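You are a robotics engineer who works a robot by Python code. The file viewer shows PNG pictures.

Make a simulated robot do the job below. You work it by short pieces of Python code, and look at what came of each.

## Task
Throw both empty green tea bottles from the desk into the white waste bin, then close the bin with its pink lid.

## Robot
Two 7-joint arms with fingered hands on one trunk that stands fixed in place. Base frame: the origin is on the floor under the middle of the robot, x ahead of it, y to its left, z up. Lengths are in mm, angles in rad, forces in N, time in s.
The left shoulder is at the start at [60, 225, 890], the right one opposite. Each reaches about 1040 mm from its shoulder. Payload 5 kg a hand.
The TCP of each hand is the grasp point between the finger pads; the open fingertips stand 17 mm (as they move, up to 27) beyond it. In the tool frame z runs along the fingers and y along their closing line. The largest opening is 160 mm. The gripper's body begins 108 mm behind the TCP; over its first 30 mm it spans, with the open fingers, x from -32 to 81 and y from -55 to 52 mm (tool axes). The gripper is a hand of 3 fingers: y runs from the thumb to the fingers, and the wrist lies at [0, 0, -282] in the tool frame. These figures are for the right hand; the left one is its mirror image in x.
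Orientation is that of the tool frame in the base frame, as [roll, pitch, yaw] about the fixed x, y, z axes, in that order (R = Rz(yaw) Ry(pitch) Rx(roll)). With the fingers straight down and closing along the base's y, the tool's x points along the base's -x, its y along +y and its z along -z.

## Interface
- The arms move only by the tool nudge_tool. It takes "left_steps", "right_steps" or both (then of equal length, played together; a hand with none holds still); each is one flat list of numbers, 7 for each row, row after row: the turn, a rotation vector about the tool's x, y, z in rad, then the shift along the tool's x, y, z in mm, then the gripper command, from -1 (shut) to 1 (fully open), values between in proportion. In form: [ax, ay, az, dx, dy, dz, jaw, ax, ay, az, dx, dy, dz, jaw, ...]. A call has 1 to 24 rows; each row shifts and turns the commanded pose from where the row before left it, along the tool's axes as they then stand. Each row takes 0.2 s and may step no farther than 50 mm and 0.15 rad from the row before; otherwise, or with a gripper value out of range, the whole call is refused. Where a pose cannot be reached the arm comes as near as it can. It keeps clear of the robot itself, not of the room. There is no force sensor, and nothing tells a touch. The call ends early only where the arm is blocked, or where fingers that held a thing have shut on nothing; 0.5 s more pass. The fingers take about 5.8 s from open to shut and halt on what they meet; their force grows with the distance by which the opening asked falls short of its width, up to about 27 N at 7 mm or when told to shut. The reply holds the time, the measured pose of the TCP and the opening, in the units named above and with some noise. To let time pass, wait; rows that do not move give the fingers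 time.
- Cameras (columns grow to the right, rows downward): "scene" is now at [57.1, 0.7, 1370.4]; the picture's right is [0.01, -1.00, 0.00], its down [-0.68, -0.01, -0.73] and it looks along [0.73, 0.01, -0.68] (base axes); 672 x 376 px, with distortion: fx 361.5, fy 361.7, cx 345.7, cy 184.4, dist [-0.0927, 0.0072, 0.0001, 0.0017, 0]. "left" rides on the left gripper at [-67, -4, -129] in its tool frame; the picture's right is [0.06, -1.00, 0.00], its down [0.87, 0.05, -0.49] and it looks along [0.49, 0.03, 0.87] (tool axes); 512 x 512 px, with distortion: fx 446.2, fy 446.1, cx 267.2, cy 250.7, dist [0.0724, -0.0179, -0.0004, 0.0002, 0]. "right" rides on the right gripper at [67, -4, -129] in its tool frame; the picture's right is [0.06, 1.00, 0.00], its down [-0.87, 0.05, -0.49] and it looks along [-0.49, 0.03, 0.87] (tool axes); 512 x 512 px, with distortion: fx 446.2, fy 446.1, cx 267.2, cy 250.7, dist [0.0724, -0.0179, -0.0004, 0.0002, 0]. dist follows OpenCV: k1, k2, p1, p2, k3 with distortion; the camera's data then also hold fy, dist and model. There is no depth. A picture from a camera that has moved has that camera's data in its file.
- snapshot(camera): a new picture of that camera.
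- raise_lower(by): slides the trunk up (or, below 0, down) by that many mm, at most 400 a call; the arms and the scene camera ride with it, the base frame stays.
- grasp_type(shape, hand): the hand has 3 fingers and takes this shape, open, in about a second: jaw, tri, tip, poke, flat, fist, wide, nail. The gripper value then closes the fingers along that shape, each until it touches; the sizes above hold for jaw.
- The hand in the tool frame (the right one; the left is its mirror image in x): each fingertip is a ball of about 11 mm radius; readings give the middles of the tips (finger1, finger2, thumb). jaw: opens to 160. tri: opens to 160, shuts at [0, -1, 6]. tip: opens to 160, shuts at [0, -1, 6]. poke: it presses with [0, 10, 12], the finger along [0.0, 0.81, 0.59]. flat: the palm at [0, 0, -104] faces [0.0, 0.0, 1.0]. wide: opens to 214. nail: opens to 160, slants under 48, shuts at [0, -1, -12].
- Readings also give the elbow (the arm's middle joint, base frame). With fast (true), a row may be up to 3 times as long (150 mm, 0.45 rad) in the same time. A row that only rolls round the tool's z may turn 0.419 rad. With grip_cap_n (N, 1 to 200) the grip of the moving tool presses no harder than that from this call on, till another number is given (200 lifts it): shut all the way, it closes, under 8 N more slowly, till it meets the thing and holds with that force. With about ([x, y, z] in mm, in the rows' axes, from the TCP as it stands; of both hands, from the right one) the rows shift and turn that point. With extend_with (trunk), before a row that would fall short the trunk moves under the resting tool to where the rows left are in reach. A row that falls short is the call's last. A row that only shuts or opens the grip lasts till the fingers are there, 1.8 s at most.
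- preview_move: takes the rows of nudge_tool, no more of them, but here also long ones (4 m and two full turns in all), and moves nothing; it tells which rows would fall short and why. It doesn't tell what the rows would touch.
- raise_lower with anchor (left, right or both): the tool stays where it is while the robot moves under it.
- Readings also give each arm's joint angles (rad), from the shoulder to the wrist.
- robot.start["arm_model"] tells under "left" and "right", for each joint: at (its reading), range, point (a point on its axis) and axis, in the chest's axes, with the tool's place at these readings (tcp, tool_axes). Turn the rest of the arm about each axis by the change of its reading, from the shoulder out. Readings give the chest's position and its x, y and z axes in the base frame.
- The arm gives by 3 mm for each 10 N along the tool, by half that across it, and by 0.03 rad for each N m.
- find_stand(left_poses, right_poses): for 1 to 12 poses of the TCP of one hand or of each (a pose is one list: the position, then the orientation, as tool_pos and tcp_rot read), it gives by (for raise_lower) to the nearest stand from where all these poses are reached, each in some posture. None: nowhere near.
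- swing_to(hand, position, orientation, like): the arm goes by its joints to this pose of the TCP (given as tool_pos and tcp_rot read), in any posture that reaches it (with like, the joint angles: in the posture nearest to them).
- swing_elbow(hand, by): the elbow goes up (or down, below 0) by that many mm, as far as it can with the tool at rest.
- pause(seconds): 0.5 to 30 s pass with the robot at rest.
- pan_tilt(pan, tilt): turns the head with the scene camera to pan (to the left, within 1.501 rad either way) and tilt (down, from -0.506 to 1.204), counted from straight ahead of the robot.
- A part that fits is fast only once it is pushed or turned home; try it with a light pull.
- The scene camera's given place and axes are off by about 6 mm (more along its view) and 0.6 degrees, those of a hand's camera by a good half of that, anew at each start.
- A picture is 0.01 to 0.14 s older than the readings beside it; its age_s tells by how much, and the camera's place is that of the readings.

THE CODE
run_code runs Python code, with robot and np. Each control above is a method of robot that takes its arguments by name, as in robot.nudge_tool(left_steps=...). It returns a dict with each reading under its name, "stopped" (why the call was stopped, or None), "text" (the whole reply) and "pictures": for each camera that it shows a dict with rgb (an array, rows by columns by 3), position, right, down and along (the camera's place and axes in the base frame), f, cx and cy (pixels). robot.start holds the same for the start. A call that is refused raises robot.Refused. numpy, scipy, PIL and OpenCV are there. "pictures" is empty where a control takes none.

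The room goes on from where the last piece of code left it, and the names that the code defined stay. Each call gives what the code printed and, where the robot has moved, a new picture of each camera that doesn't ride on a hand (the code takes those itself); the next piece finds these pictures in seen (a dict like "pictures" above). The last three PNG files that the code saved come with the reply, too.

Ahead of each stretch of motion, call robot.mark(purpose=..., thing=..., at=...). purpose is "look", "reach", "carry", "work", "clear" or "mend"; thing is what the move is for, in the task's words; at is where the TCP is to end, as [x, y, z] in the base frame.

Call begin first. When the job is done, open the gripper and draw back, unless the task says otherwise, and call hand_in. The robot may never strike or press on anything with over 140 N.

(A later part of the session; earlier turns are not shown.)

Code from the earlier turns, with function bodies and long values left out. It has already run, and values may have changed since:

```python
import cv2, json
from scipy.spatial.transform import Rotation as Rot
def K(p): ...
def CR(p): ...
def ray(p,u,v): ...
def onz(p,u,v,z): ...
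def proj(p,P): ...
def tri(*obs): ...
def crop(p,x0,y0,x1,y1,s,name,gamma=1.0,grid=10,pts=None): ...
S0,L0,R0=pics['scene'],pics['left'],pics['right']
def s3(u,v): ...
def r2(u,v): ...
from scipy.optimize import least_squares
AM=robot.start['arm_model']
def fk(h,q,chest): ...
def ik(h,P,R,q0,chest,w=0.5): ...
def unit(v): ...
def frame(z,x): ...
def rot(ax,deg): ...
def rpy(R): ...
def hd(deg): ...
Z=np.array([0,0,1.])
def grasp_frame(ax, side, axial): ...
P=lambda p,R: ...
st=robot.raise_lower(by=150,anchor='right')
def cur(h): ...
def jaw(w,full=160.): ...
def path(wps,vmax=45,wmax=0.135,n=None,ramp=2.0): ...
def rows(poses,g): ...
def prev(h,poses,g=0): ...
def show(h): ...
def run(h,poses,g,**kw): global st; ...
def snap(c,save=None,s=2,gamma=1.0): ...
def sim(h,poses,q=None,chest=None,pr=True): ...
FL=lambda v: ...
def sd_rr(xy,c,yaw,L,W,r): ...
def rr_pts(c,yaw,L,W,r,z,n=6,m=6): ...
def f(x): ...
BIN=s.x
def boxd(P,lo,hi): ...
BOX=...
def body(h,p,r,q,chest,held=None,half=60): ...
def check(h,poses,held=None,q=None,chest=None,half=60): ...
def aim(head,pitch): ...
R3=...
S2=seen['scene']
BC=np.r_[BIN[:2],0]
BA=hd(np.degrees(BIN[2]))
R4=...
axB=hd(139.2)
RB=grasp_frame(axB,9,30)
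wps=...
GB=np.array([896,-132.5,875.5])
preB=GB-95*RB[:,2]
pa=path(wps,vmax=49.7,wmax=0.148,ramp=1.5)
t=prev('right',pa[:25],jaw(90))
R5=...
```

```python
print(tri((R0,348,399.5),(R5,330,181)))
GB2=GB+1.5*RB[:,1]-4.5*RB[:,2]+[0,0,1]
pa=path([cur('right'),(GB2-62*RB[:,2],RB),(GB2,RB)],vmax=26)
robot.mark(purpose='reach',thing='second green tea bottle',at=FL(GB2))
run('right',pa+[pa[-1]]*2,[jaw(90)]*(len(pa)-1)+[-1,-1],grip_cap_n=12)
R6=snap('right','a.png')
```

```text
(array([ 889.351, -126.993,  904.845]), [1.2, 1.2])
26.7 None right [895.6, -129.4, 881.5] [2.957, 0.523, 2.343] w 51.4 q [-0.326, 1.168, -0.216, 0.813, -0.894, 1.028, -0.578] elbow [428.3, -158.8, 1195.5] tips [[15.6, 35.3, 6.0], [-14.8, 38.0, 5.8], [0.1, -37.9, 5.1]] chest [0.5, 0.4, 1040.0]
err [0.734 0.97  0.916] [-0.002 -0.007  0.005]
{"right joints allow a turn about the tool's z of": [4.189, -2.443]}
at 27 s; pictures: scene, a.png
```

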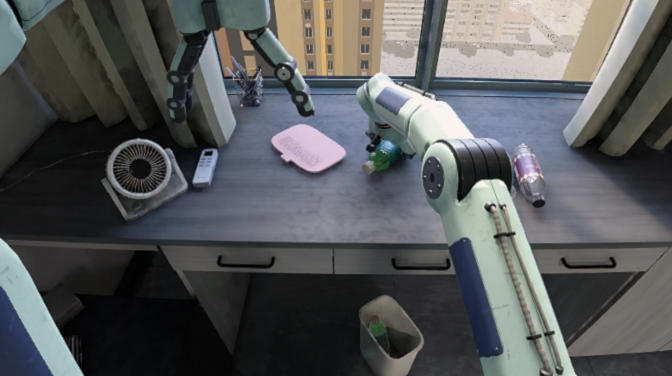

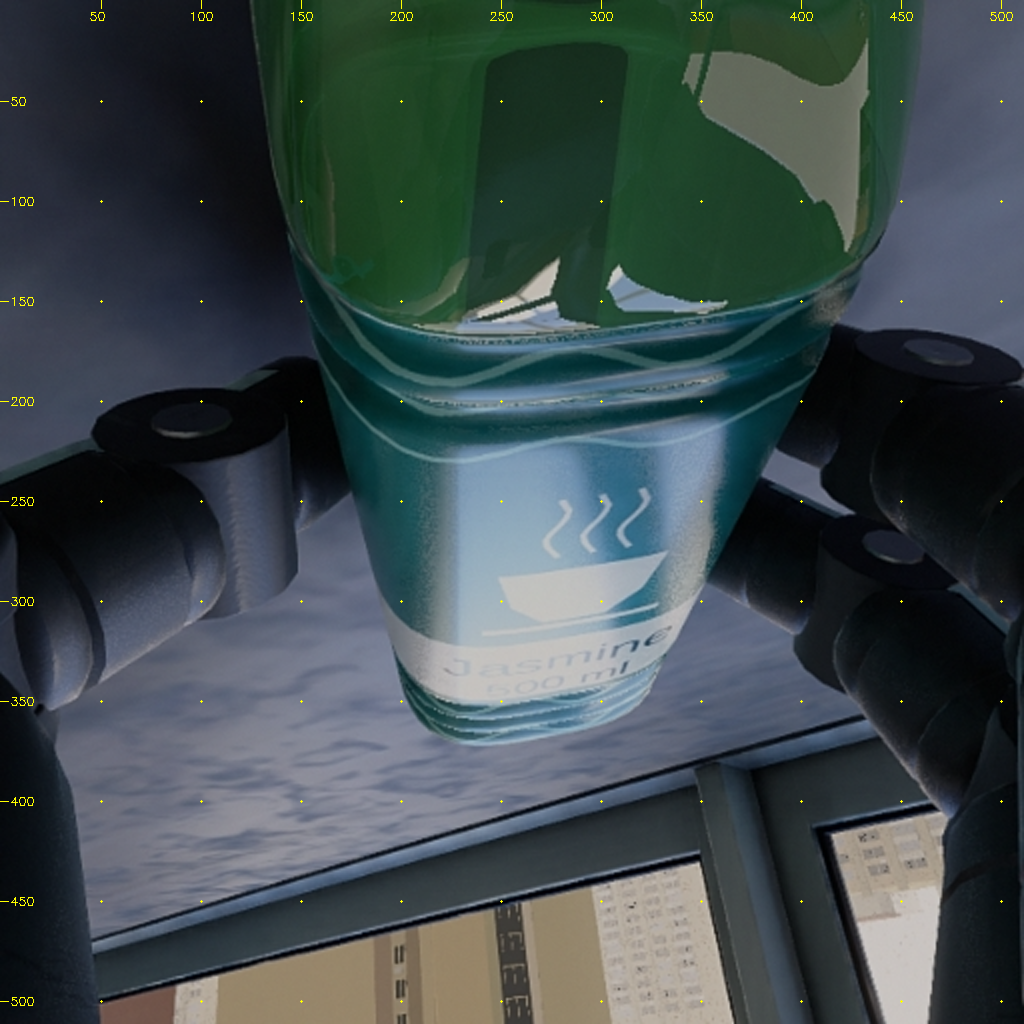

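```python
S3=seen['scene']
BN=np.cross(Z,BA)
for u,v,z in [(250,452,3),(210,341,3),(165,500,3),(316,500,3),(259,267,200)]:
    X=onz(R4,u,v,z)-BC;print(round(X@BA),round(X@BN))
p0,r0=cur('right');bT=r0.T@axB
heldB=[(np.array([0,0,5])+bT*t,32) for t in(-50,0,40,70)]+[(np.array([0,0,5])+bT*115,18)]
wps=[(p0,r0),(p0+[-30,-5,70],r0),([630,-200,985],aim(100,76)),([440,-255,905],aim(74,57)),([422,-265,690],aim(58,43)),([450,-255,540],aim(47,38)),([520,-222,455],aim(34,37))]
pa=path(wps,vmax=49.5,wmax=0.147,ramp=1.7);t=prev('right',pa[:25],-1);print(len(pa)-1);q=check('right',pa,heldB)
```

```text
-3 -4
100 44
-43 69
-39 -65
92 -1
24 rows: every row is in reach
right fingertips at the last pose, as now bent (base frame): [[550.0, -244.0, 465.0], [537.0, -257.0, 441.0], [502.0, -190.0, 453.0]]
24
[ 887. -131.  909.] [-0.35  1.11 -0.22  0.86 -0.9   1.04 -0.58] 0.0 el [ 417. -162. 1218.] wr [ 753.  -67. 1149.] {'top': 22, 'drawer': 42}
[ 865. -134.  952.] [-0.38  1.   -0.23  0.97 -0.91  1.06 -0.58] 0.0 el [ 396. -170. 1257.] wr [ 732.  -71. 1192.] {'top': 65, 'drawer': 85}
[ 822. -145.  966.] [-0.39  0.9  -0.22  1.08 -0.87  1.14 -0.58] 0.0 el [ 377. -187. 1288.] wr [ 712.  -89. 1220.] {'top': 74, 'drawer': 94}
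[ 787. -154.  973.] [-0.36  0.84 -0.2   1.11 -0.81  1.24 -0.61] 0.0 el [ 367. -204. 1301.] wr [ 705. -111. 1239.] {'top': 75, 'drawer': 95}
[ 756. -163.  978.] [-0.33  0.8  -0.18  1.13 -0.76  1.34 -0.62] 0.0 el [ 360. -221. 1311.] wr [ 700. -137. 1253.] {'top': 74, 'drawer': 94}
[ 726. -172.  981.] [-0.29  0.75 -0.17  1.17 -0.7   1.41 -0.62] 0.0 el [ 351. -240. 1320.] wr [ 694. -165. 1261.] {'top': 72, 'drawer': 92}
[ 696. -181.  983.] [-0.25  0.7  -0.16  1.22 -0.63  1.46 -0.61] 0.0 el [ 340. -260. 1329.] wr [ 684. -196. 1264.] {'top': 69, 'drawer': 89}
[ 665. -190.  985.] [-0.21  0.63 -0.15  1.31 -0.55  1.47 -0.58] 0.0 el [ 325. -281. 1340.] wr [ 668. -230. 1263.] {'top': 66, 'drawer': 86}
[ 631. -200.  985.] [-0.16  0.55 -0.14  1.42 -0.45  1.44 -0.54] 0.0 el [ 303. -304. 1353.] wr [ 643. -266. 1259.] {'top': 63, 'drawer': 83}
[ 588. -212.  980.] [-0.11  0.44 -0.15  1.6  -0.33  1.34 -0.49] 0.0 el [ 267. -328. 1371.] wr [ 599. -303. 1247.] {'top': 55, 'drawer': 75}
[ 543. -224.  968.] [-0.06  0.33 -0.17  1.8  -0.22  1.21 -0.47] 0.0 el [ 228. -348. 1386.] wr [ 546. -334. 1228.] {'top': 47, 'drawer': 64}
[ 498. -237.  951.] [ 0.    0.23 -0.19  1.99 -0.1   1.08 -0.49] 0.0 el [ 190. -363. 1396.] wr [ 489. -361. 1204.] {'top': 63, 'drawer': 71}
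[ 457. -249.  927.] [ 0.08  0.16 -0.22  2.16  0.06  0.94 -0.57] 0.0 el [ 160. -374. 1401.] wr [ 431. -387. 1171.] {'top': 72, 'drawer': 87}
[ 436. -257.  889.] [ 0.2   0.17 -0.24  2.3   0.33  0.79 -0.78] 0.0 el [ 161. -386. 1396.] wr [ 385. -409. 1121.] {'top': 63, 'drawer': 70}
[ 430. -261.  841.] [ 0.37  0.27 -0.19  2.37  0.64  0.69 -1.08] 0.0 el [ 193. -409. 1374.] wr [ 360. -422. 1061.] {'top': 59, 'drawer': 55}
[ 426. -263.  792.] [ 0.52  0.4  -0.12  2.39  0.92  0.64 -1.4 ] 0.0 el [ 226. -441. 1338.] wr [ 342. -431. 1003.] {'top': 67, 'drawer': 59}
[ 423. -264.  743.] [ 0.65  0.55 -0.07  2.39  1.15  0.63 -1.69] 0.0 el [ 253. -476. 1290.] wr [ 327. -436.  945.] {'top': 91, 'drawer': 63}
[ 422. -265.  694.] [ 0.75  0.71 -0.04  2.35  1.32  0.67 -1.95] 0.0 el [ 273. -508. 1233.] wr [ 314. -440.  887.] {'top': 117, 'drawer': 66}
[ 425. -264.  645.] [ 0.81  0.87 -0.03  2.29  1.44  0.72 -2.13] 0.0 el [ 287. -531. 1173.] wr [ 304. -439.  830.] {'drawer': 69}
[ 434. -261.  597.] [ 0.86  1.02 -0.02  2.2   1.53  0.77 -2.26] 0.0 el [ 297. -543. 1114.] wr [ 300. -433.  776.] {'drawer': 86}
[ 447. -256.  550.] [ 0.88  1.16 -0.01  2.11  1.62  0.82 -2.35] 0.0 el [ 304. -546. 1057.] wr [ 299. -421.  724.] {'drawer': 89}
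[ 468. -247.  507.] [ 0.88  1.29  0.01  2.02  1.75  0.88 -2.44] 0.0 el [ 314. -537. 1006.] wr [ 303. -398.  679.] {'drawer': 85}
[ 499. -232.  473.] [ 0.84  1.4   0.04  1.93  1.88  0.93 -2.5 ] 0.0 el [ 329. -516.  966.] wr [ 320. -367.  643.] {'drawer': 89}
[ 520. -222.  455.] [ 0.82  1.46  0.06  1.87  1.96  0.96 -2.51] 0.0 el [ 338. -501.  945.] wr [ 333. -348.  625.] {'drawer': 98}
at 27 s; pictures: scene
```

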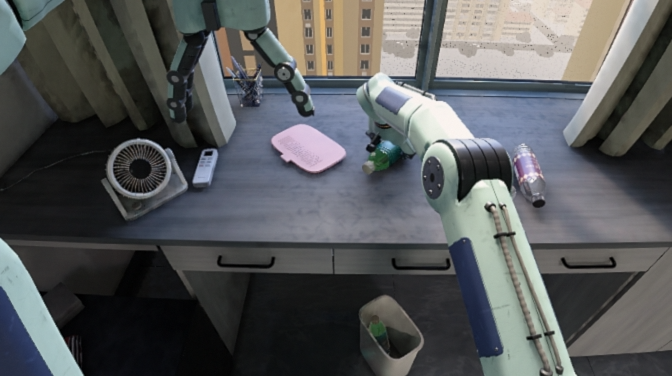

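```python
DB=BC-43*BA+[0,0,337];RDB=aim(32.5,38)
robot.mark(purpose='carry',thing='second green tea bottle',at=FL(DB))
run('right',pa,-1)
R7=snap('right');crop(R7,0,0,512,512,2,'a.png',0.7,50,pts=rr_pts(BIN[:2],*BIN[2:7]))
```

```text
32.2 None right [520.0, -222.8, 455.2] [3.139, -0.921, 0.589] w 51.1 q [0.845, 1.459, 0.084, 1.876, 1.977, 0.93, -2.539] elbow [329.9, -508.6, 942.6] tips [[15.6, 35.3, 6.0], [-15.1, 36.8, 5.4], [0.1, -37.9, 5.1]] chest [-0.5, -0.4, 1041.4]
err [ 0.  -0.8  0.2] [-0.004  0.002 -0.006]
{"right joints allow a turn about the tool's z of": [6.283, -1.047]}
at 32 s; pictures: scene, a.png
```

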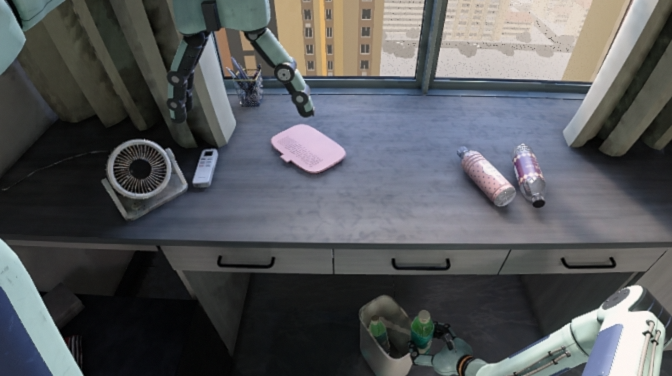

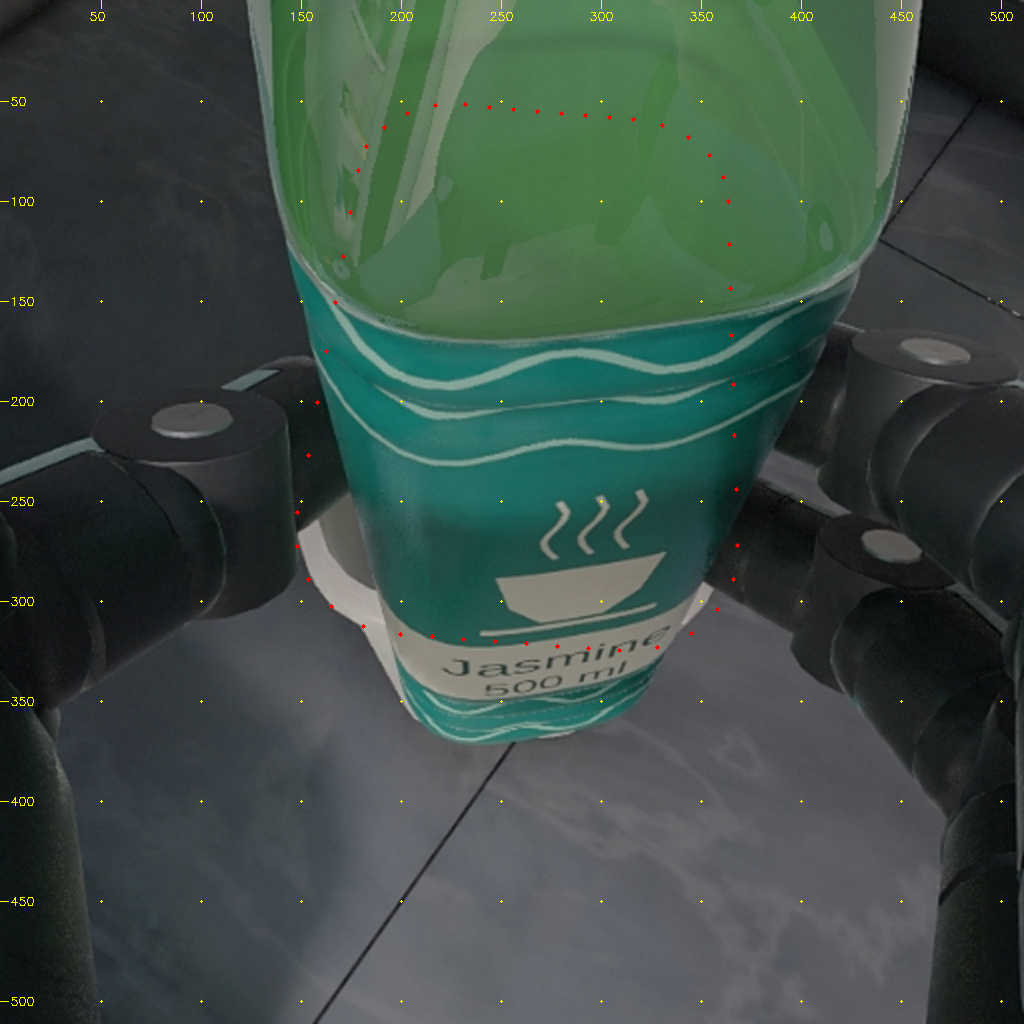

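```python
pa=path([cur('right'),(DB-12*BA+[0,0,68],RDB),(DB,RDB)],vmax=32);t=prev('right',pa,-1)
if 'every row' in t:
    robot.mark(purpose='carry',thing='second green tea bottle',at=FL(DB))
    run('right',pa+[pa[-1]],[-1]*(len(pa)-1)+[jaw(95)])
    R8=snap('right','a.png',gamma=0.7)
```

```text
7 rows: every row is in reach
right fingertips at the last pose, as now bent (base frame): [[624.0, -197.0, 346.0], [609.0, -209.0, 323.0], [576.0, -142.0, 335.0]]
35.3 None right [592.7, -174.2, 339.2] [-3.138, -0.907, 0.568] w 94.1 q [0.742, 1.782, 0.14, 1.367, 1.993, 0.754, -2.321] elbow [347.6, -424.1, 839.7] tips [[14.5, 57.1, 7.1], [-15.0, 58.5, 5.9], [-0.5, -58.4, 4.6]] chest [-0.5, -0.4, 1041.5]
err [-1.605  1.495  2.2  ] [0.002 0.002 0.004]
{"right joints allow a turn about the tool's z of": [6.283, -1.222]}
at 35 s; pictures: scene, a.png
```

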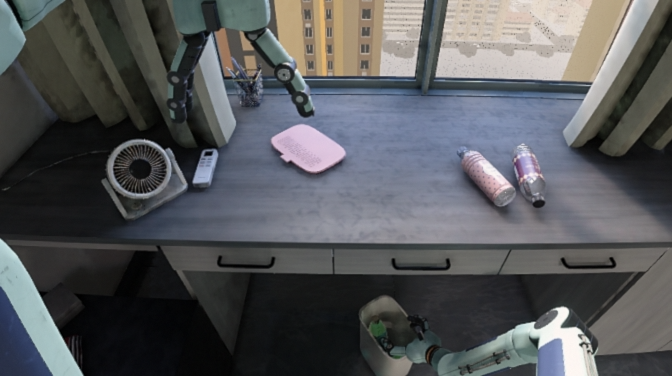

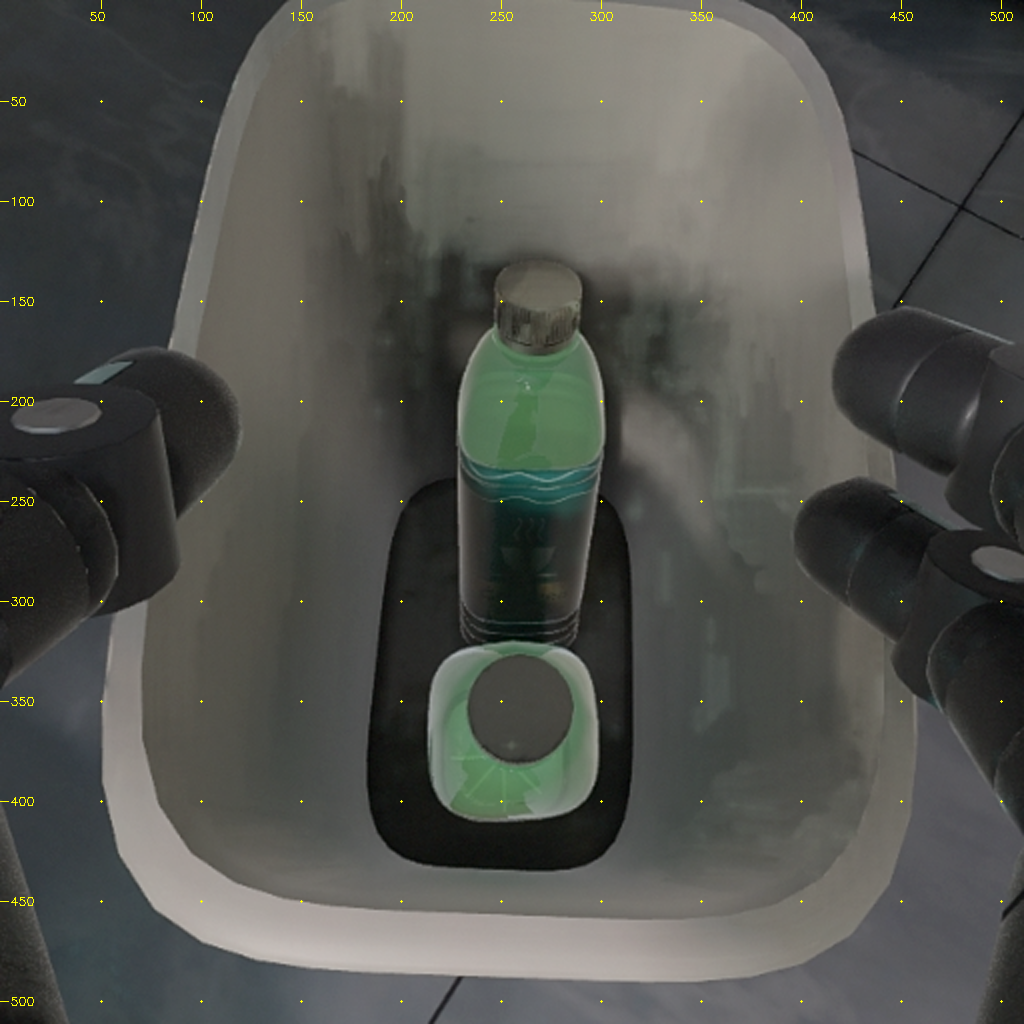

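```python
S4=seen['scene']
out8=[(136,5),(118,40),(108,73),(96,120),(85,168),(55,312),(51,350),(53,395),(59,427),(77,454),(101,470),(133,480),(185,485),(260,488.5),(335,490.5),(370,488),(402,480),(428,464),(445,440),(453,410),(458,360),(446,238),(436,150),(425,80),(414,42),(398,19),(374,2)]
in8=[(150,8),(133,38),(121,75),(109,120),(98,168),(73,312),(70.5,350),(73,381),(80,407),(94,428),(114,442),(141,450),(190,454.5),(260,457),(335,459),(365,457),(392,451),(414,438),(428,418),(437,392),(442,350),(432,238),(423,150),(413,82),(402,45),(388,25),(365,9),(340,3)]
out4=[(95,167),(112,147),(135,134),(160,126),(190,124.5),(260,127.5),(325,132),(355,137),(380,148),(398,164),(12,410),(25,368),(40,320),(463,360),(472,410),(484,480)]
in4=[(125,160),(145,146),(175,139),(260,141.5),(330,147),(355,153),(378,167),(395,190),(20,450),(38,385),(56,320)]
out3=[(134,310),(135,335),(139.5,356),(152,374),(170,384),(340,392),(360,381),(373,363),(379,340),(380.5,310),(377,230),(157,172)]
in3=[(146.5,305),(147,330),(153,348),(166,362),(185,369.5),(325,375),(345,368),(360,355),(369,335),(372,312)]
oo=[(R8,*p) for p in out8]+[(R4,*p) for p in out4]+[(R3,*p) for p in out3]
oi=[(R8,*p) for p in in8]+[(R4,*p) for p in in4]+[(R3,*p) for p in in3]
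for nm,obs in (('outer',oo),('inner',oi)):
    f=lambda x: sd_rr(np.array([onz(*o,x[6]) for o in obs]),x[:2],*x[2:6])
    s=least_squares(f,BIN);print(nm,s.x,np.degrees(s.x[2]),f(s.x).std())
    if nm=='outer':BO=s.x
    else: BI=s.x
def pinkcontour(p,seed,thr=None):
    a=p['rgb'].astype(float);d=cv2.resize(a[...,0],None,fx=4,fy=4,interpolation=cv2.INTER_CUBIC)
    m=(d>thr).astype(np.uint8);n,l=cv2.connectedComponents(m);m=(l==l[seed[1]*4,seed[0]*4]).astype(np.uint8)
    c=max(cv2.findContours(m,cv2.RETR_EXTERNAL,cv2.CHAIN_APPROX_NONE)[0],key=len)[:,0]
    return (c+.5)/4-.5
acc=[snap('scene') for _ in range(6)];S5=dict(acc[0]);S5['rgb']=np.mean([a['rgb'] for a in acc],0).astype(np.uint8)
c=pinkcontour(S5,(315,140),150)[::4]
for z in (855,860,865):
    X=np.array([onz(S5,u,v,z) for u,v in c])
    s=least_squares(lambda x:sd_rr(X,x[:2],*x[2:6]),[922,123,.75,231,150,40],loss='cauchy');print(z,s.x,np.degrees(s.x[2]))
crop(S5,260,115,355,180,11,'a.png',1.0)
crop(R0,430,320,512,470,7,'b.png',0.7)
```

```text
outer [ 629.471 -151.538    0.576  238.553  155.092   46.173  299.021] 33.00444633911554 1.0384292637830064
inner [ 627.27  -152.527    0.584  215.788  138.485   39.923  304.189] 33.467259957508965 1.2447974663928616
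855 [936.351 125.34    0.762 233.495 151.986  45.818] 43.67892375062729
860 [929.75  124.406   0.762 231.743 150.844  45.473] 43.67705489602171
865 [923.149 123.472   0.762 229.991 149.702  45.128] 43.6753086147637
at 38 s; pictures: a.png, b.png
```

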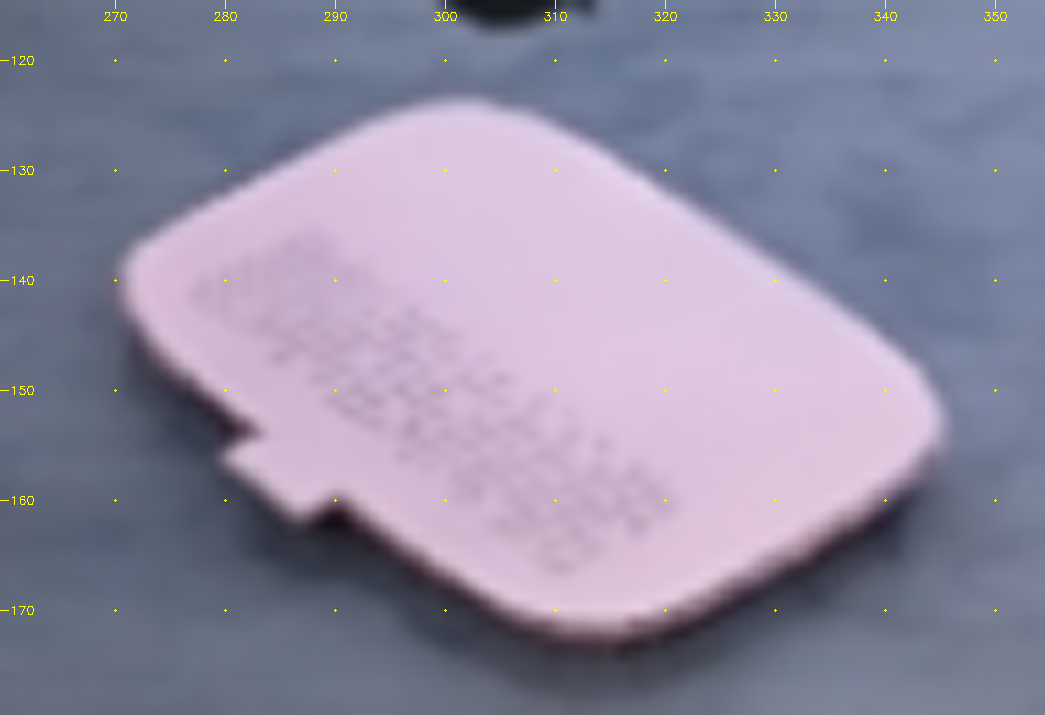

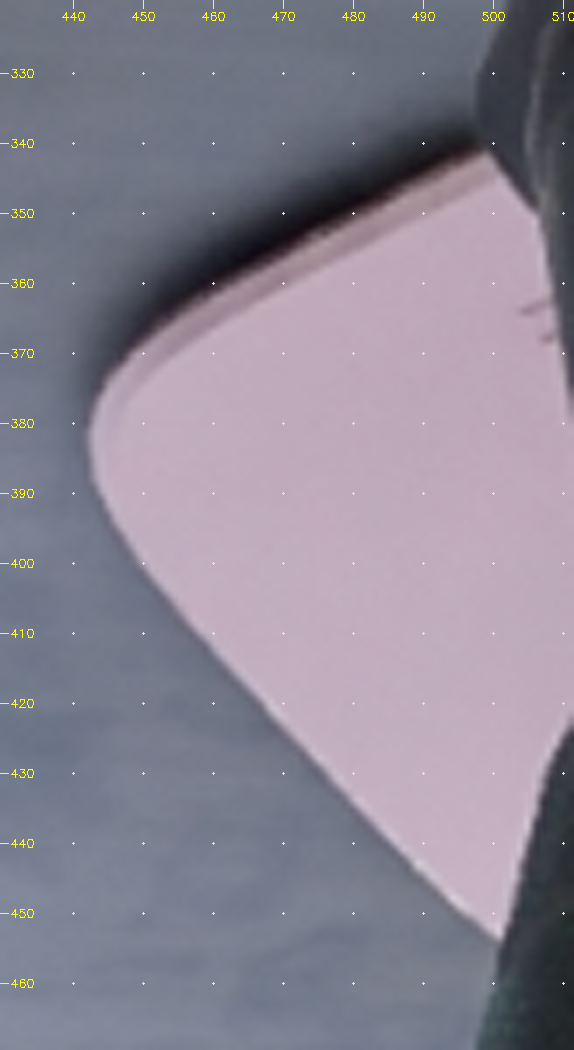

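```python
def armpts(h,q,ch):
    p,r,pts=fk(h,np.array(q),np.array(ch));w=pts[5]
    m=AM[h]
    # axes in base
    R=np.eye(3);ax=[]
    for i in range(7):
        a=unit(m['axis'][i]);ax.append(R@a);R=R@Rot.from_rotvec(a*(q[i]-m['at'][i])).as_matrix()
    return p,r,pts,ax
def ring(pic,c,rad):
    d=unit(c-pic['position']);u=unit(np.cross(d,Z));v=np.cross(d,u)
    return [c+rad*(u*np.cos(a)+v*np.sin(a)) for a in np.linspace(0,6.28,30)]
p,r,pts,ax=armpts('right',[-0.326, 1.168, -0.216, 0.813, -0.894, 1.028, -0.578],[0.5,0.4,1040]);print(pts,ax[4:])
w=pts[5];PP=ring(S3,w,50)+[w-ax[4]*t for t in range(0,300,20)]+[w+ax[5]*t for t in range(0,60,5)]+[w+ax[6]*t for t in range(0,280,20)]
crop(S3,340,55,480,185,8,'a.png',1,0,pts=PP)
p,r,pts,ax=armpts('right',st['right_joint angles'],st['chest position']);print(pts,ax[4:])
w=pts[5];PP=ring(S5,w,50)+[w-ax[4]*t for t in range(0,300,20)]+[w+ax[5]*t for t in range(0,60,5)]+[w+ax[6]*t for t in range(0,280,20)]
crop(S5,350,280,610,376,5,'b.png',0.8,0,pts=PP)
crop(S5,200,235,540,300,4,'c.png',0.5,20)
print('drawer bottom',tri(s3(997,718),r2(953,245),(S5,333.5,274.3)))
```

```text
[[  60.4   -165.9    879.7  ]
 [  60.406 -224.403 1040.099]
 [ 165.434 -207.311 1096.648]
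 [ 427.306 -158.233 1194.672]
 [ 543.499 -130.266 1196.172]
 [ 762.717  -66.187 1121.56 ]
 [ 795.894  -81.846 1061.943]] [array([ 0.912,  0.267, -0.311]), array([ 0.103,  0.693, -0.713]), array([ 0.475, -0.224, -0.851])]
[[  59.4   -166.7    881.2  ]
 [  59.432 -225.243 1041.584]
 [ 146.25  -291.424  990.56 ]
 [ 346.655 -423.925  839.313]
 [ 384.614 -399.774  728.584]
 [ 405.889 -294.556  513.627]
 [ 452.263 -264.766  470.476]] [array([ 0.089,  0.438, -0.895]), array([ 0.366, -0.515, -0.775]), array([ 0.662,  0.427, -0.616])]
drawer bottom (array([598.936,  37.836, 678.539]), [1.4, 1.4, 0.7])
at 38 s; pictures: a.png, b.png, c.png
```

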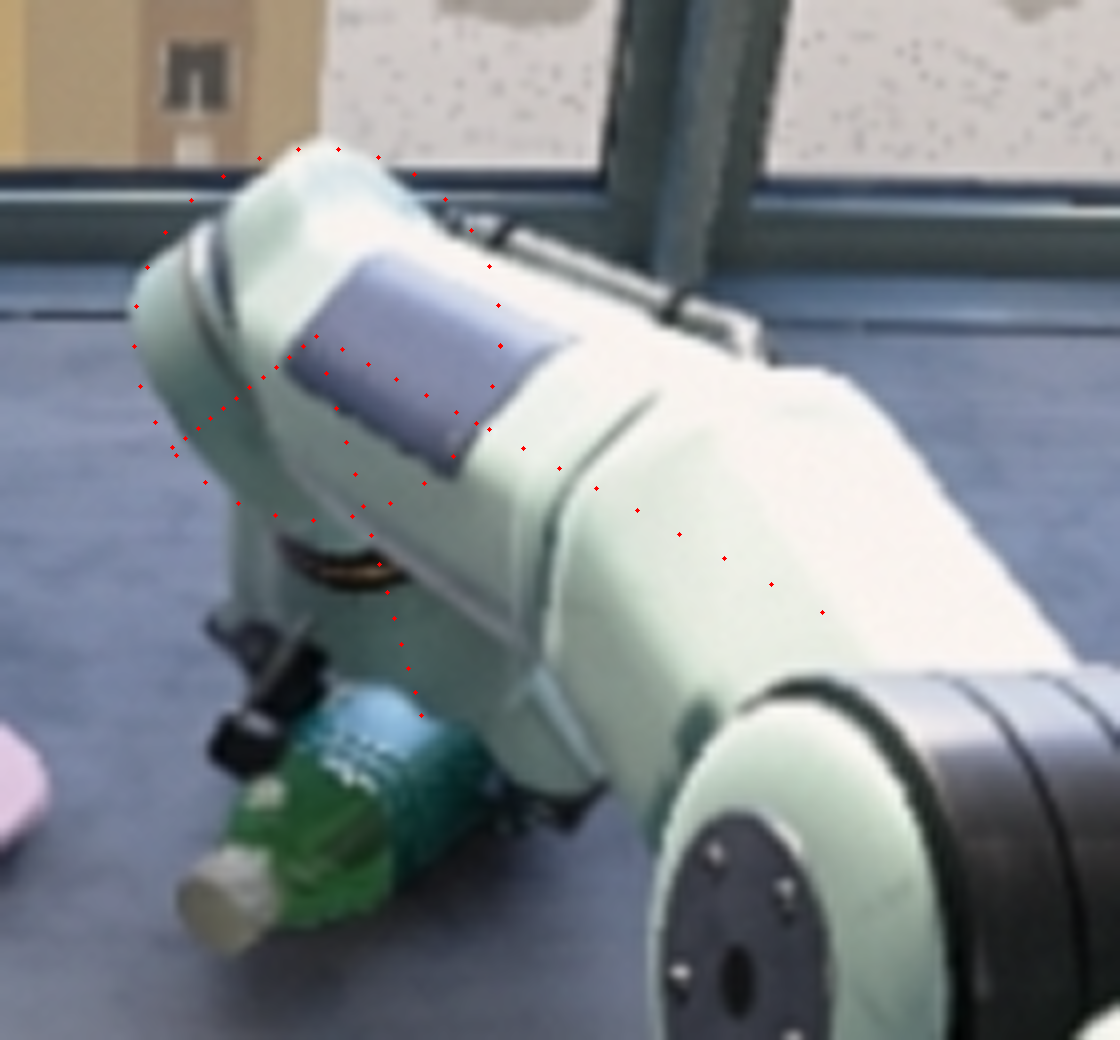

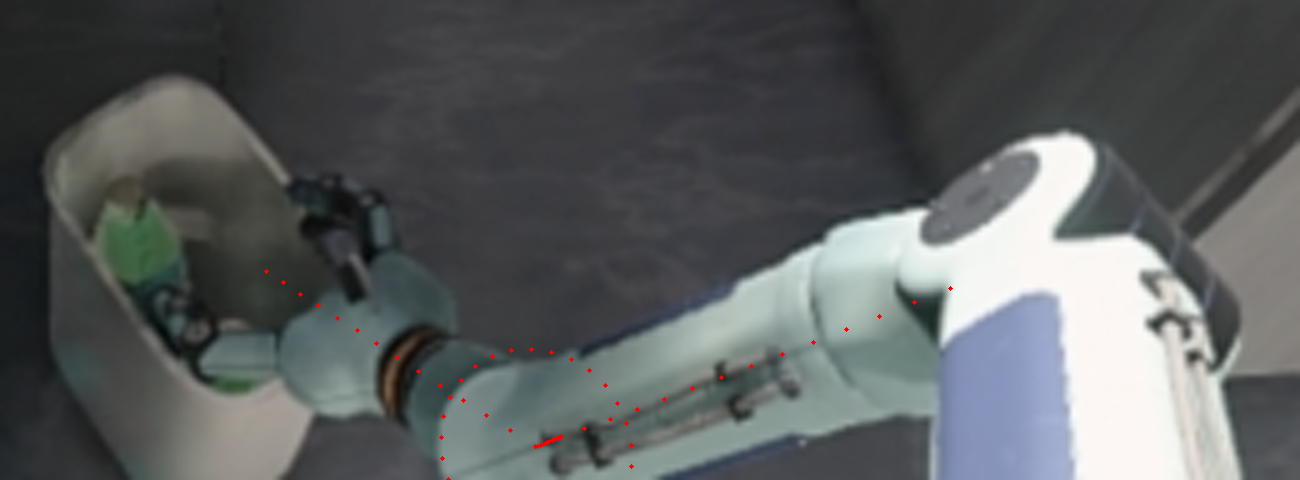

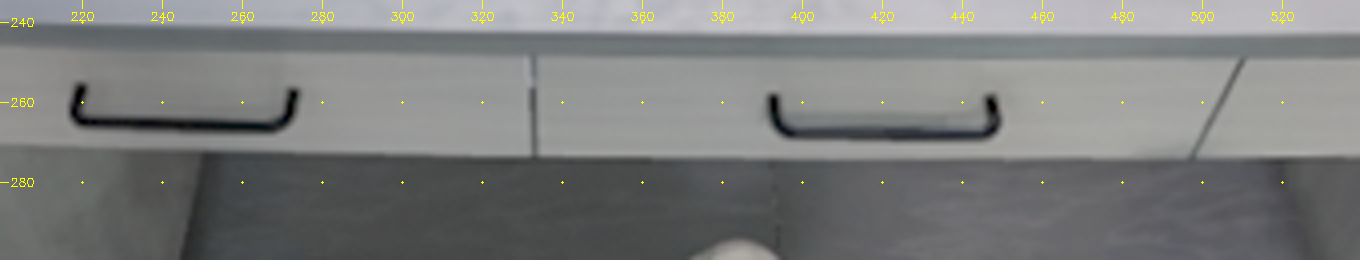

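```python
LC=np.array([924.,123.,864.]);LY=43.7
BC=np.array([628.,-152.3,0]);BY=33.2;BA=hd(BY);BN=np.cross(Z,BA)
def lidframe(yaw,tilt,flip=False):
    a=hd(yaw);z=-Z*np.cos(np.radians(tilt))+a*np.sin(np.radians(tilt));return frame(z,-a if flip else a)
def laim(head,pitch): return frame(hd(head)*np.cos(np.radians(pitch))-Z*np.sin(np.radians(pitch)),-Z)
def forearm_clear(h,q,ch):
    pts=fk(h,q,ch)[2];C=np.array([pts[5]+(pts[3]-pts[5])*t for t in np.linspace(0,1,30)]);Rr=np.linspace(50,65,30)
    return [int((boxd(C,*b)-Rr).min()) for b in (([598,-900,678],[1300,520,830]),([566,-262,740],[600,-115,754]),BOX['top'])]
ch=np.array(st['chest position'])
RH=laim(-8,40);H=np.array([985,135,875.])
for flip,off in ((False,36),(True,50)):
  q=sim('left',path([cur('left'),(H,RH),(H-[140,0,0],RH)]),pr=False);print(q)
  G=LC-[140,0,0]-off*hd(LY)+[0,0,4];RG=lidframe(LY,3,flip)
  q=sim('left',path([(H-[140,0,0],RH),(G+[0,0,50],RG),(G,RG)]),q,pr=False);print('grasp',q,fk('left',q,ch)[0]-G)
  RP=lidframe(BY,3,flip);M=np.array([385,-40,930.])
  q1=sim('left',path([(G,RG),(G+[-20,0,60],RG),(M,RP)]),q,pr=False);print('mid',q1,fk('left',q1,ch)[0]-M)
  for D in (200,280,360,400):
    c2=ch-[0,0,D];T=BC-off*BA+[0,0,312]
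    q2=sim('left',path([(M-[0,0,D],RP),([480,-200,420],RP),(T+[0,0,20],RP)]),q1,c2,pr=False)
    print(D,q2,(fk('left',q2,c2)[0]-T).round(),fk('left',q2,c2)[2][[3,5]].round().tolist(),forearm_clear('left',q2,c2))
```

```text
[-0.478  0.91  -0.559  1.632 -0.44  -0.205  2.147]
grasp [-0.077  1.085  0.381  0.934 -1.21   1.574 -0.751] [ 0.002 -0.     0.001]
mid [-0.253  0.566  0.667  2.089 -1.062  1.211  0.078] [0.001 0.    0.001]
200 [-0.341  1.668  0.353  0.99  -1.302  1.039 -0.122] [-0.  0. 20.] [[428.0, 62.0, 821.0], [585.0, -180.0, 613.0]] [-3, 12, 55]
280 [-0.357  1.503  0.373  1.129 -1.282  1.099 -0.114] [-0.  0. 20.] [[432.0, 76.0, 806.0], [585.0, -180.0, 613.0]] [-2, 17, 58]
360 [-0.374  1.364  0.404  1.203 -1.257  1.19  -0.152] [-0.  0. 20.] [[426.0, 90.0, 781.0], [586.0, -180.0, 613.0]] [0, 26, 72]
400 [-0.384  1.302  0.421  1.219 -1.244  1.247 -0.183] [-0.  0. 20.] [[421.0, 96.0, 766.0], [586.0, -180.0, 613.0]] [3, 32, 83]
[-0.478  0.91  -0.559  1.632 -0.44  -0.205  2.147]
grasp [-0.464  1.082 -0.491  0.99  -0.345  1.381  2.124] [ 0.002 -0.     0.001]
mid [-1.192  0.522 -0.5    2.089 -0.346  0.945  2.69 ] [ 0.001 -0.     0.   ]
200 [-0.711  1.658 -0.325  1.018 -0.192  0.789  2.631] [-0.  0. 20.] [[368.0, -35.0, 860.0], [574.0, -188.0, 613.0]] [8, 20, 74]
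280 [-0.761  1.491 -0.327  1.155 -0.204  0.835  2.61 ] [-0.  0. 20.] [[360.0, -30.0, 850.0], [574.0, -188.0, 613.0]] [9, 24, 81]
360 [-0.806  1.346 -0.34   1.227 -0.227  0.928  2.574] [-0.  0. 20.] [[345.0, -20.0, 828.0], [574.0, -188.0, 613.0]] [12, 32, 93]
400 [-0.828  1.282 -0.349  1.243 -0.243  0.99   2.552] [-0.  0. 20.] [[337.0, -13.0, 813.0], [574.0, -188.0, 613.0]] [13, 37, 101]
at 38 s; pictures: none, as the robot has not moved
```

```python
PK=np.array([505,-375,590.]);RK=aim(61,10)
pa=path([cur('right'),([560,-225,425],aim(42,30)),(PK,RK)],vmax=48);t=prev('right',pa,1);q=check('right',pa,half=95)
if 'every row' in t:
    robot.mark(purpose='clear',thing='second green tea bottle',at=FL(PK))
    run('right',pa,1)
    R9=snap('right','a.png',gamma=0.7)
```

```text
8 rows: every row is in reach
right fingertips at the last pose, as now bent (base frame): [[560.0, -396.0, 602.0], [557.0, -401.0, 573.0], [456.0, -343.0, 588.0]]
[ 585. -185.  359.] [ 0.78  1.73  0.14  1.42  1.89  0.77 -2.29] 0.0 el [ 341. -443.  852.] wr [ 399. -315.  526.] {}
[ 570. -207.  399.] [ 0.83  1.64  0.11  1.51  1.68  0.82 -2.22] 0.0 el [ 331. -476.  881.] wr [ 386. -357.  550.] {}
[ 556. -233.  437.] [ 0.86  1.55  0.07  1.56  1.45  0.9  -2.11] 0.0 el [ 323. -501.  910.] wr [ 376. -403.  572.] {'drawer': 107}
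[ 543. -261.  473.] [ 0.89  1.47  0.02  1.56  1.23  1.03 -2.01] 0.0 el [ 316. -519.  936.] wr [ 370. -450.  591.] {'drawer': 92}
[ 531. -291.  508.] [ 0.91  1.41 -0.02  1.54  1.01  1.17 -1.93] 0.0 el [ 306. -533.  956.] wr [ 366. -498.  607.] {'drawer': 85}
[ 520. -323.  542.] [ 0.94  1.37 -0.04  1.48  0.81  1.34 -1.87] 0.0 el [ 296. -545.  970.] wr [ 366. -546.  621.] {'drawer': 84}
[ 510. -357.  575.] [ 0.97  1.35 -0.05  1.39  0.61  1.53 -1.84] 0.0 el [ 283. -555.  976.] wr [ 368. -594.  633.] {'drawer': 63}
[ 505. -375.  590.] [ 0.99  1.34 -0.05  1.33  0.52  1.63 -1.83] 0.0 el [ 277. -559.  977.] wr [ 370. -618.  639.] {'drawer': 49}
40.1 None right [504.6, -376.9, 587.7] [3.136, -1.397, 1.068] w 160.3 q [1.028, 1.342, 0.005, 1.328, 0.485, 1.595, -1.801] elbow [267.4, -565.9, 973.5] tips [[15.1, 90.8, 6.0], [-15.0, 90.6, 6.8], [-0.2, -92.1, 5.4]] chest [-0.5, -0.5, 1041.5]
err [-0.4 -1.9 -2.3] [ 0.    -0.001 -0.002]
{"right joints allow a turn about the tool's z of": [5.585, -2.269]}
at 40 s; pictures: scene, a.png
```

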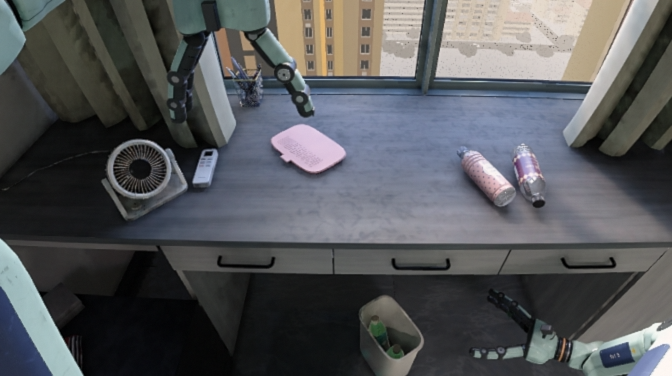

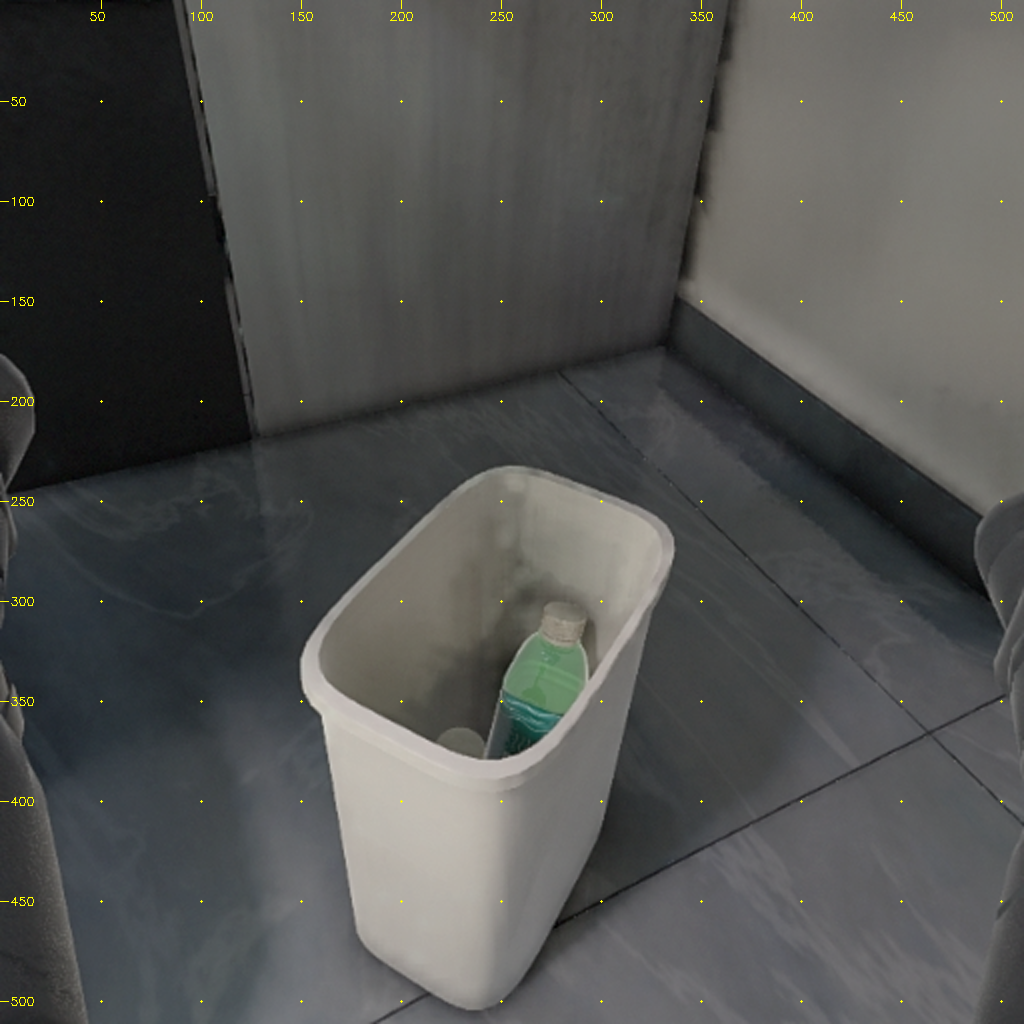

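```python
RH=laim(-2,42)
pa=path([cur('left'),([830,148,1020],RH)],vmax=48);t=prev('left',pa,jaw(110));q=check('left',pa,half=85)
prev('left',pa+[(np.array([1025,150,875.]),RH)])
if 'every row' in t:
    robot.mark(purpose='reach',thing='pink lid',at=[1025,150,872])
    run('left',pa,jaw(110))
    L1=snap('left','a.png')
```

```text
10 rows: every row is in reach
left fingertips at the last pose, as now bent (base frame): [[848.0, 239.0, 1028.0], [828.0, 240.0, 1005.0], [831.0, 56.0, 1017.0]]
[ 527.  153. 1238.] [-0.52  0.31 -0.07  1.22 -1.05  2.13  1.25] 0.0 el [ 198.  280. 1416.] wr [ 514.  154. 1520.] {}
[ 562.  152. 1213.] [-0.48  0.31 -0.05  1.29 -0.96  1.89  1.38] 0.0 el [ 201.  284. 1415.] wr [ 523.  154. 1492.] {}
[ 598.  152. 1187.] [-0.45  0.32 -0.05  1.36 -0.9   1.66  1.48] 0.0 el [ 207.  286. 1412.] wr [ 533.  154. 1461.] {}
[ 634.  151. 1161.] [-0.42  0.34 -0.04  1.42 -0.86  1.45  1.59] 0.0 el [ 214.  287. 1409.] wr [ 544.  154. 1428.] {}
[ 669.  151. 1136.] [-0.39  0.36 -0.04  1.48 -0.84  1.24  1.69] 0.0 el [ 225.  286. 1404.] wr [ 555.  154. 1393.] {}
[ 705.  150. 1110.] [-0.36  0.4  -0.05  1.52 -0.84  1.03  1.8 ] 0.0 el [ 239.  284. 1398.] wr [ 567.  154. 1356.] {}
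[ 741.  149. 1084.] [-0.35  0.45 -0.07  1.56 -0.86  0.83  1.92] 0.0 el [ 256.  279. 1390.] wr [ 581.  154. 1316.] {}
[ 776.  149. 1059.] [-0.35  0.51 -0.12  1.58 -0.91  0.63  2.07] 0.0 el [ 276.  269. 1379.] wr [ 595.  155. 1274.] {}
[ 812.  148. 1033.] [-0.38  0.58 -0.22  1.58 -0.97  0.42  2.25] 0.0 el [ 298.  251. 1366.] wr [ 612.  155. 1231.] {}
[ 830.  148. 1020.] [-0.42  0.63 -0.3   1.57 -1.01  0.31  2.37] 0.0 el [ 309.  236. 1359.] wr [ 621.  155. 1209.] {}
11 rows: every row is in reach
left fingertips at the last pose, as now bent (base frame): [[1043.0, 241.0, 883.0], [1023.0, 241.0, 860.0], [1026.0, 58.0, 872.0]]
42.6 None left [828.8, 147.4, 1021.3] [3.141, 0.829, 3.105] w 105.7 q [-0.414, 0.628, -0.291, 1.571, -0.986, 0.325, 2.337] elbow [307.0, 237.1, 1358.3] tips [[-15.3, 64.7, 7.5], [14.4, 65.3, 6.9], [0.7, -66.9, 4.6]] chest [-0.6, -0.4, 1041.5]
err [-1.2 -0.6  1.3] [ 0.001  0.009 -0.001]
{"left joints allow a turn about the tool's z of": [5.411, -2.618]}
at 43 s; pictures: scene, a.png
```

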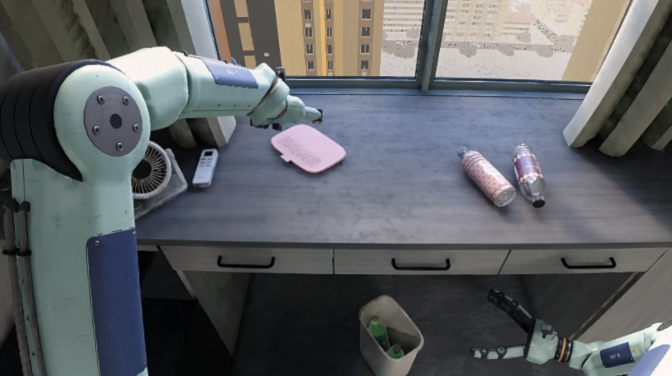

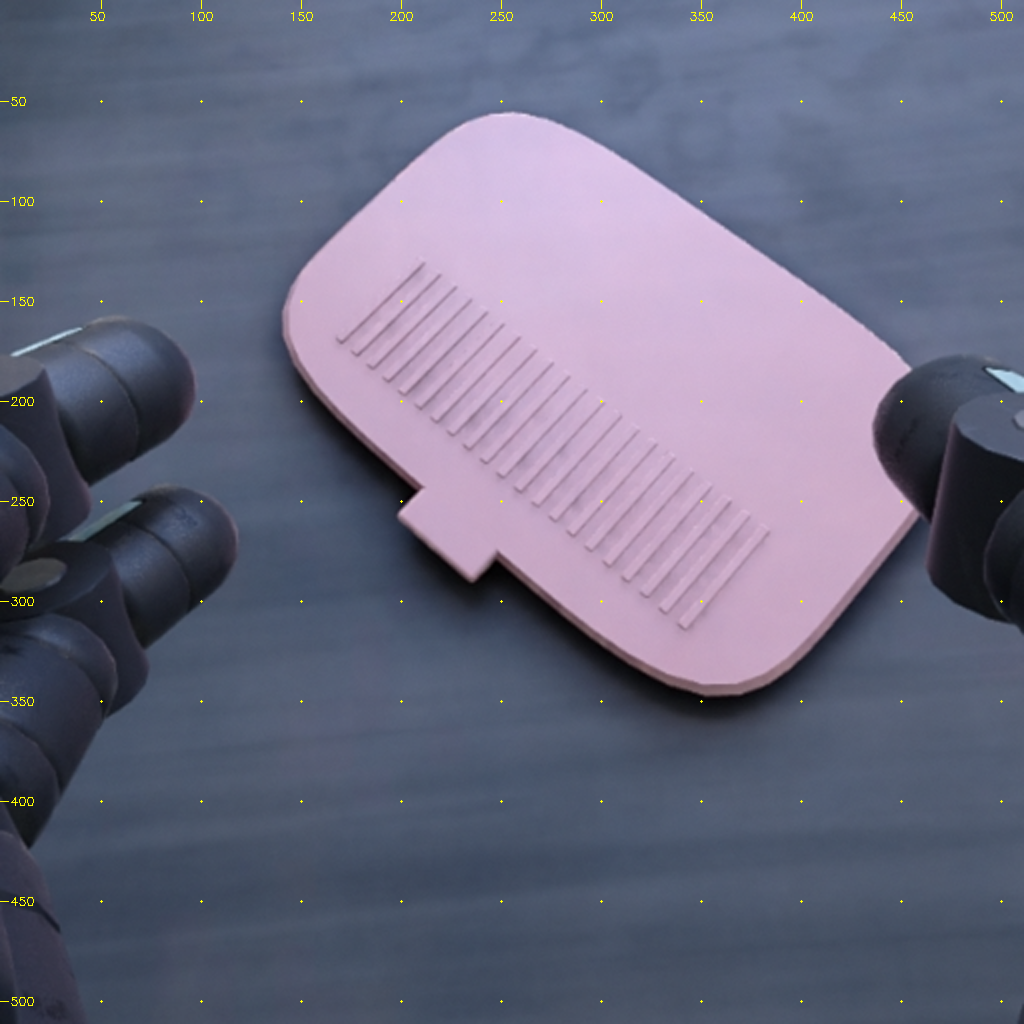

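```python
st1=dict(st)
crop(L1,190,220,470,360,4,'a.png',0.6,20)
p,r=cur('left');tips=np.array(st['left_fingertips'])@r.T+p
PP=sum([ring(L1,c,11) for c in tips],[])
crop(L1,0,140,512,320,3,'b.png',0.6,0,pts=PP)
print(tri((L1,198.5,258),(S5,279.6,156),(S0,272,111)),tri((L1,236.5,290),(S5,286.7,162),(S0,280.5,116.7)))
cL=pinkcontour(L1,(300,150),150)[::8];cL=cL[~((cL[:,0]>430)&(cL[:,1]>180)&(cL[:,1]<260))]
for z in (855,860,865,870):
    X=np.array([onz(L1,u,v,z) for u,v in cL])
    s=least_squares(lambda x:sd_rr(X,x[:2],*x[2:6]),[922,123,.75,231,150,40],loss='cauchy');print(z,s.x,np.degrees(s.x[2]))
```

```text
(array([873.075, 199.892, 865.902]), [0.9, 0.5, 1.3]) (array([848.788, 175.21 , 863.73 ]), [0.8, 0.7, 0.3])
855 [927.467 123.412   0.766 236.203 152.575  47.493] 43.89356791032662
860 [924.984 123.783   0.766 232.284 150.038  46.703] 43.894554626157536
865 [922.5   124.153   0.766 228.365 147.501  45.915] 43.895434527890146
870 [920.017 124.523   0.766 224.446 144.964  45.126] 43.896417109281266
at 43 s; pictures: a.png, b.png
```

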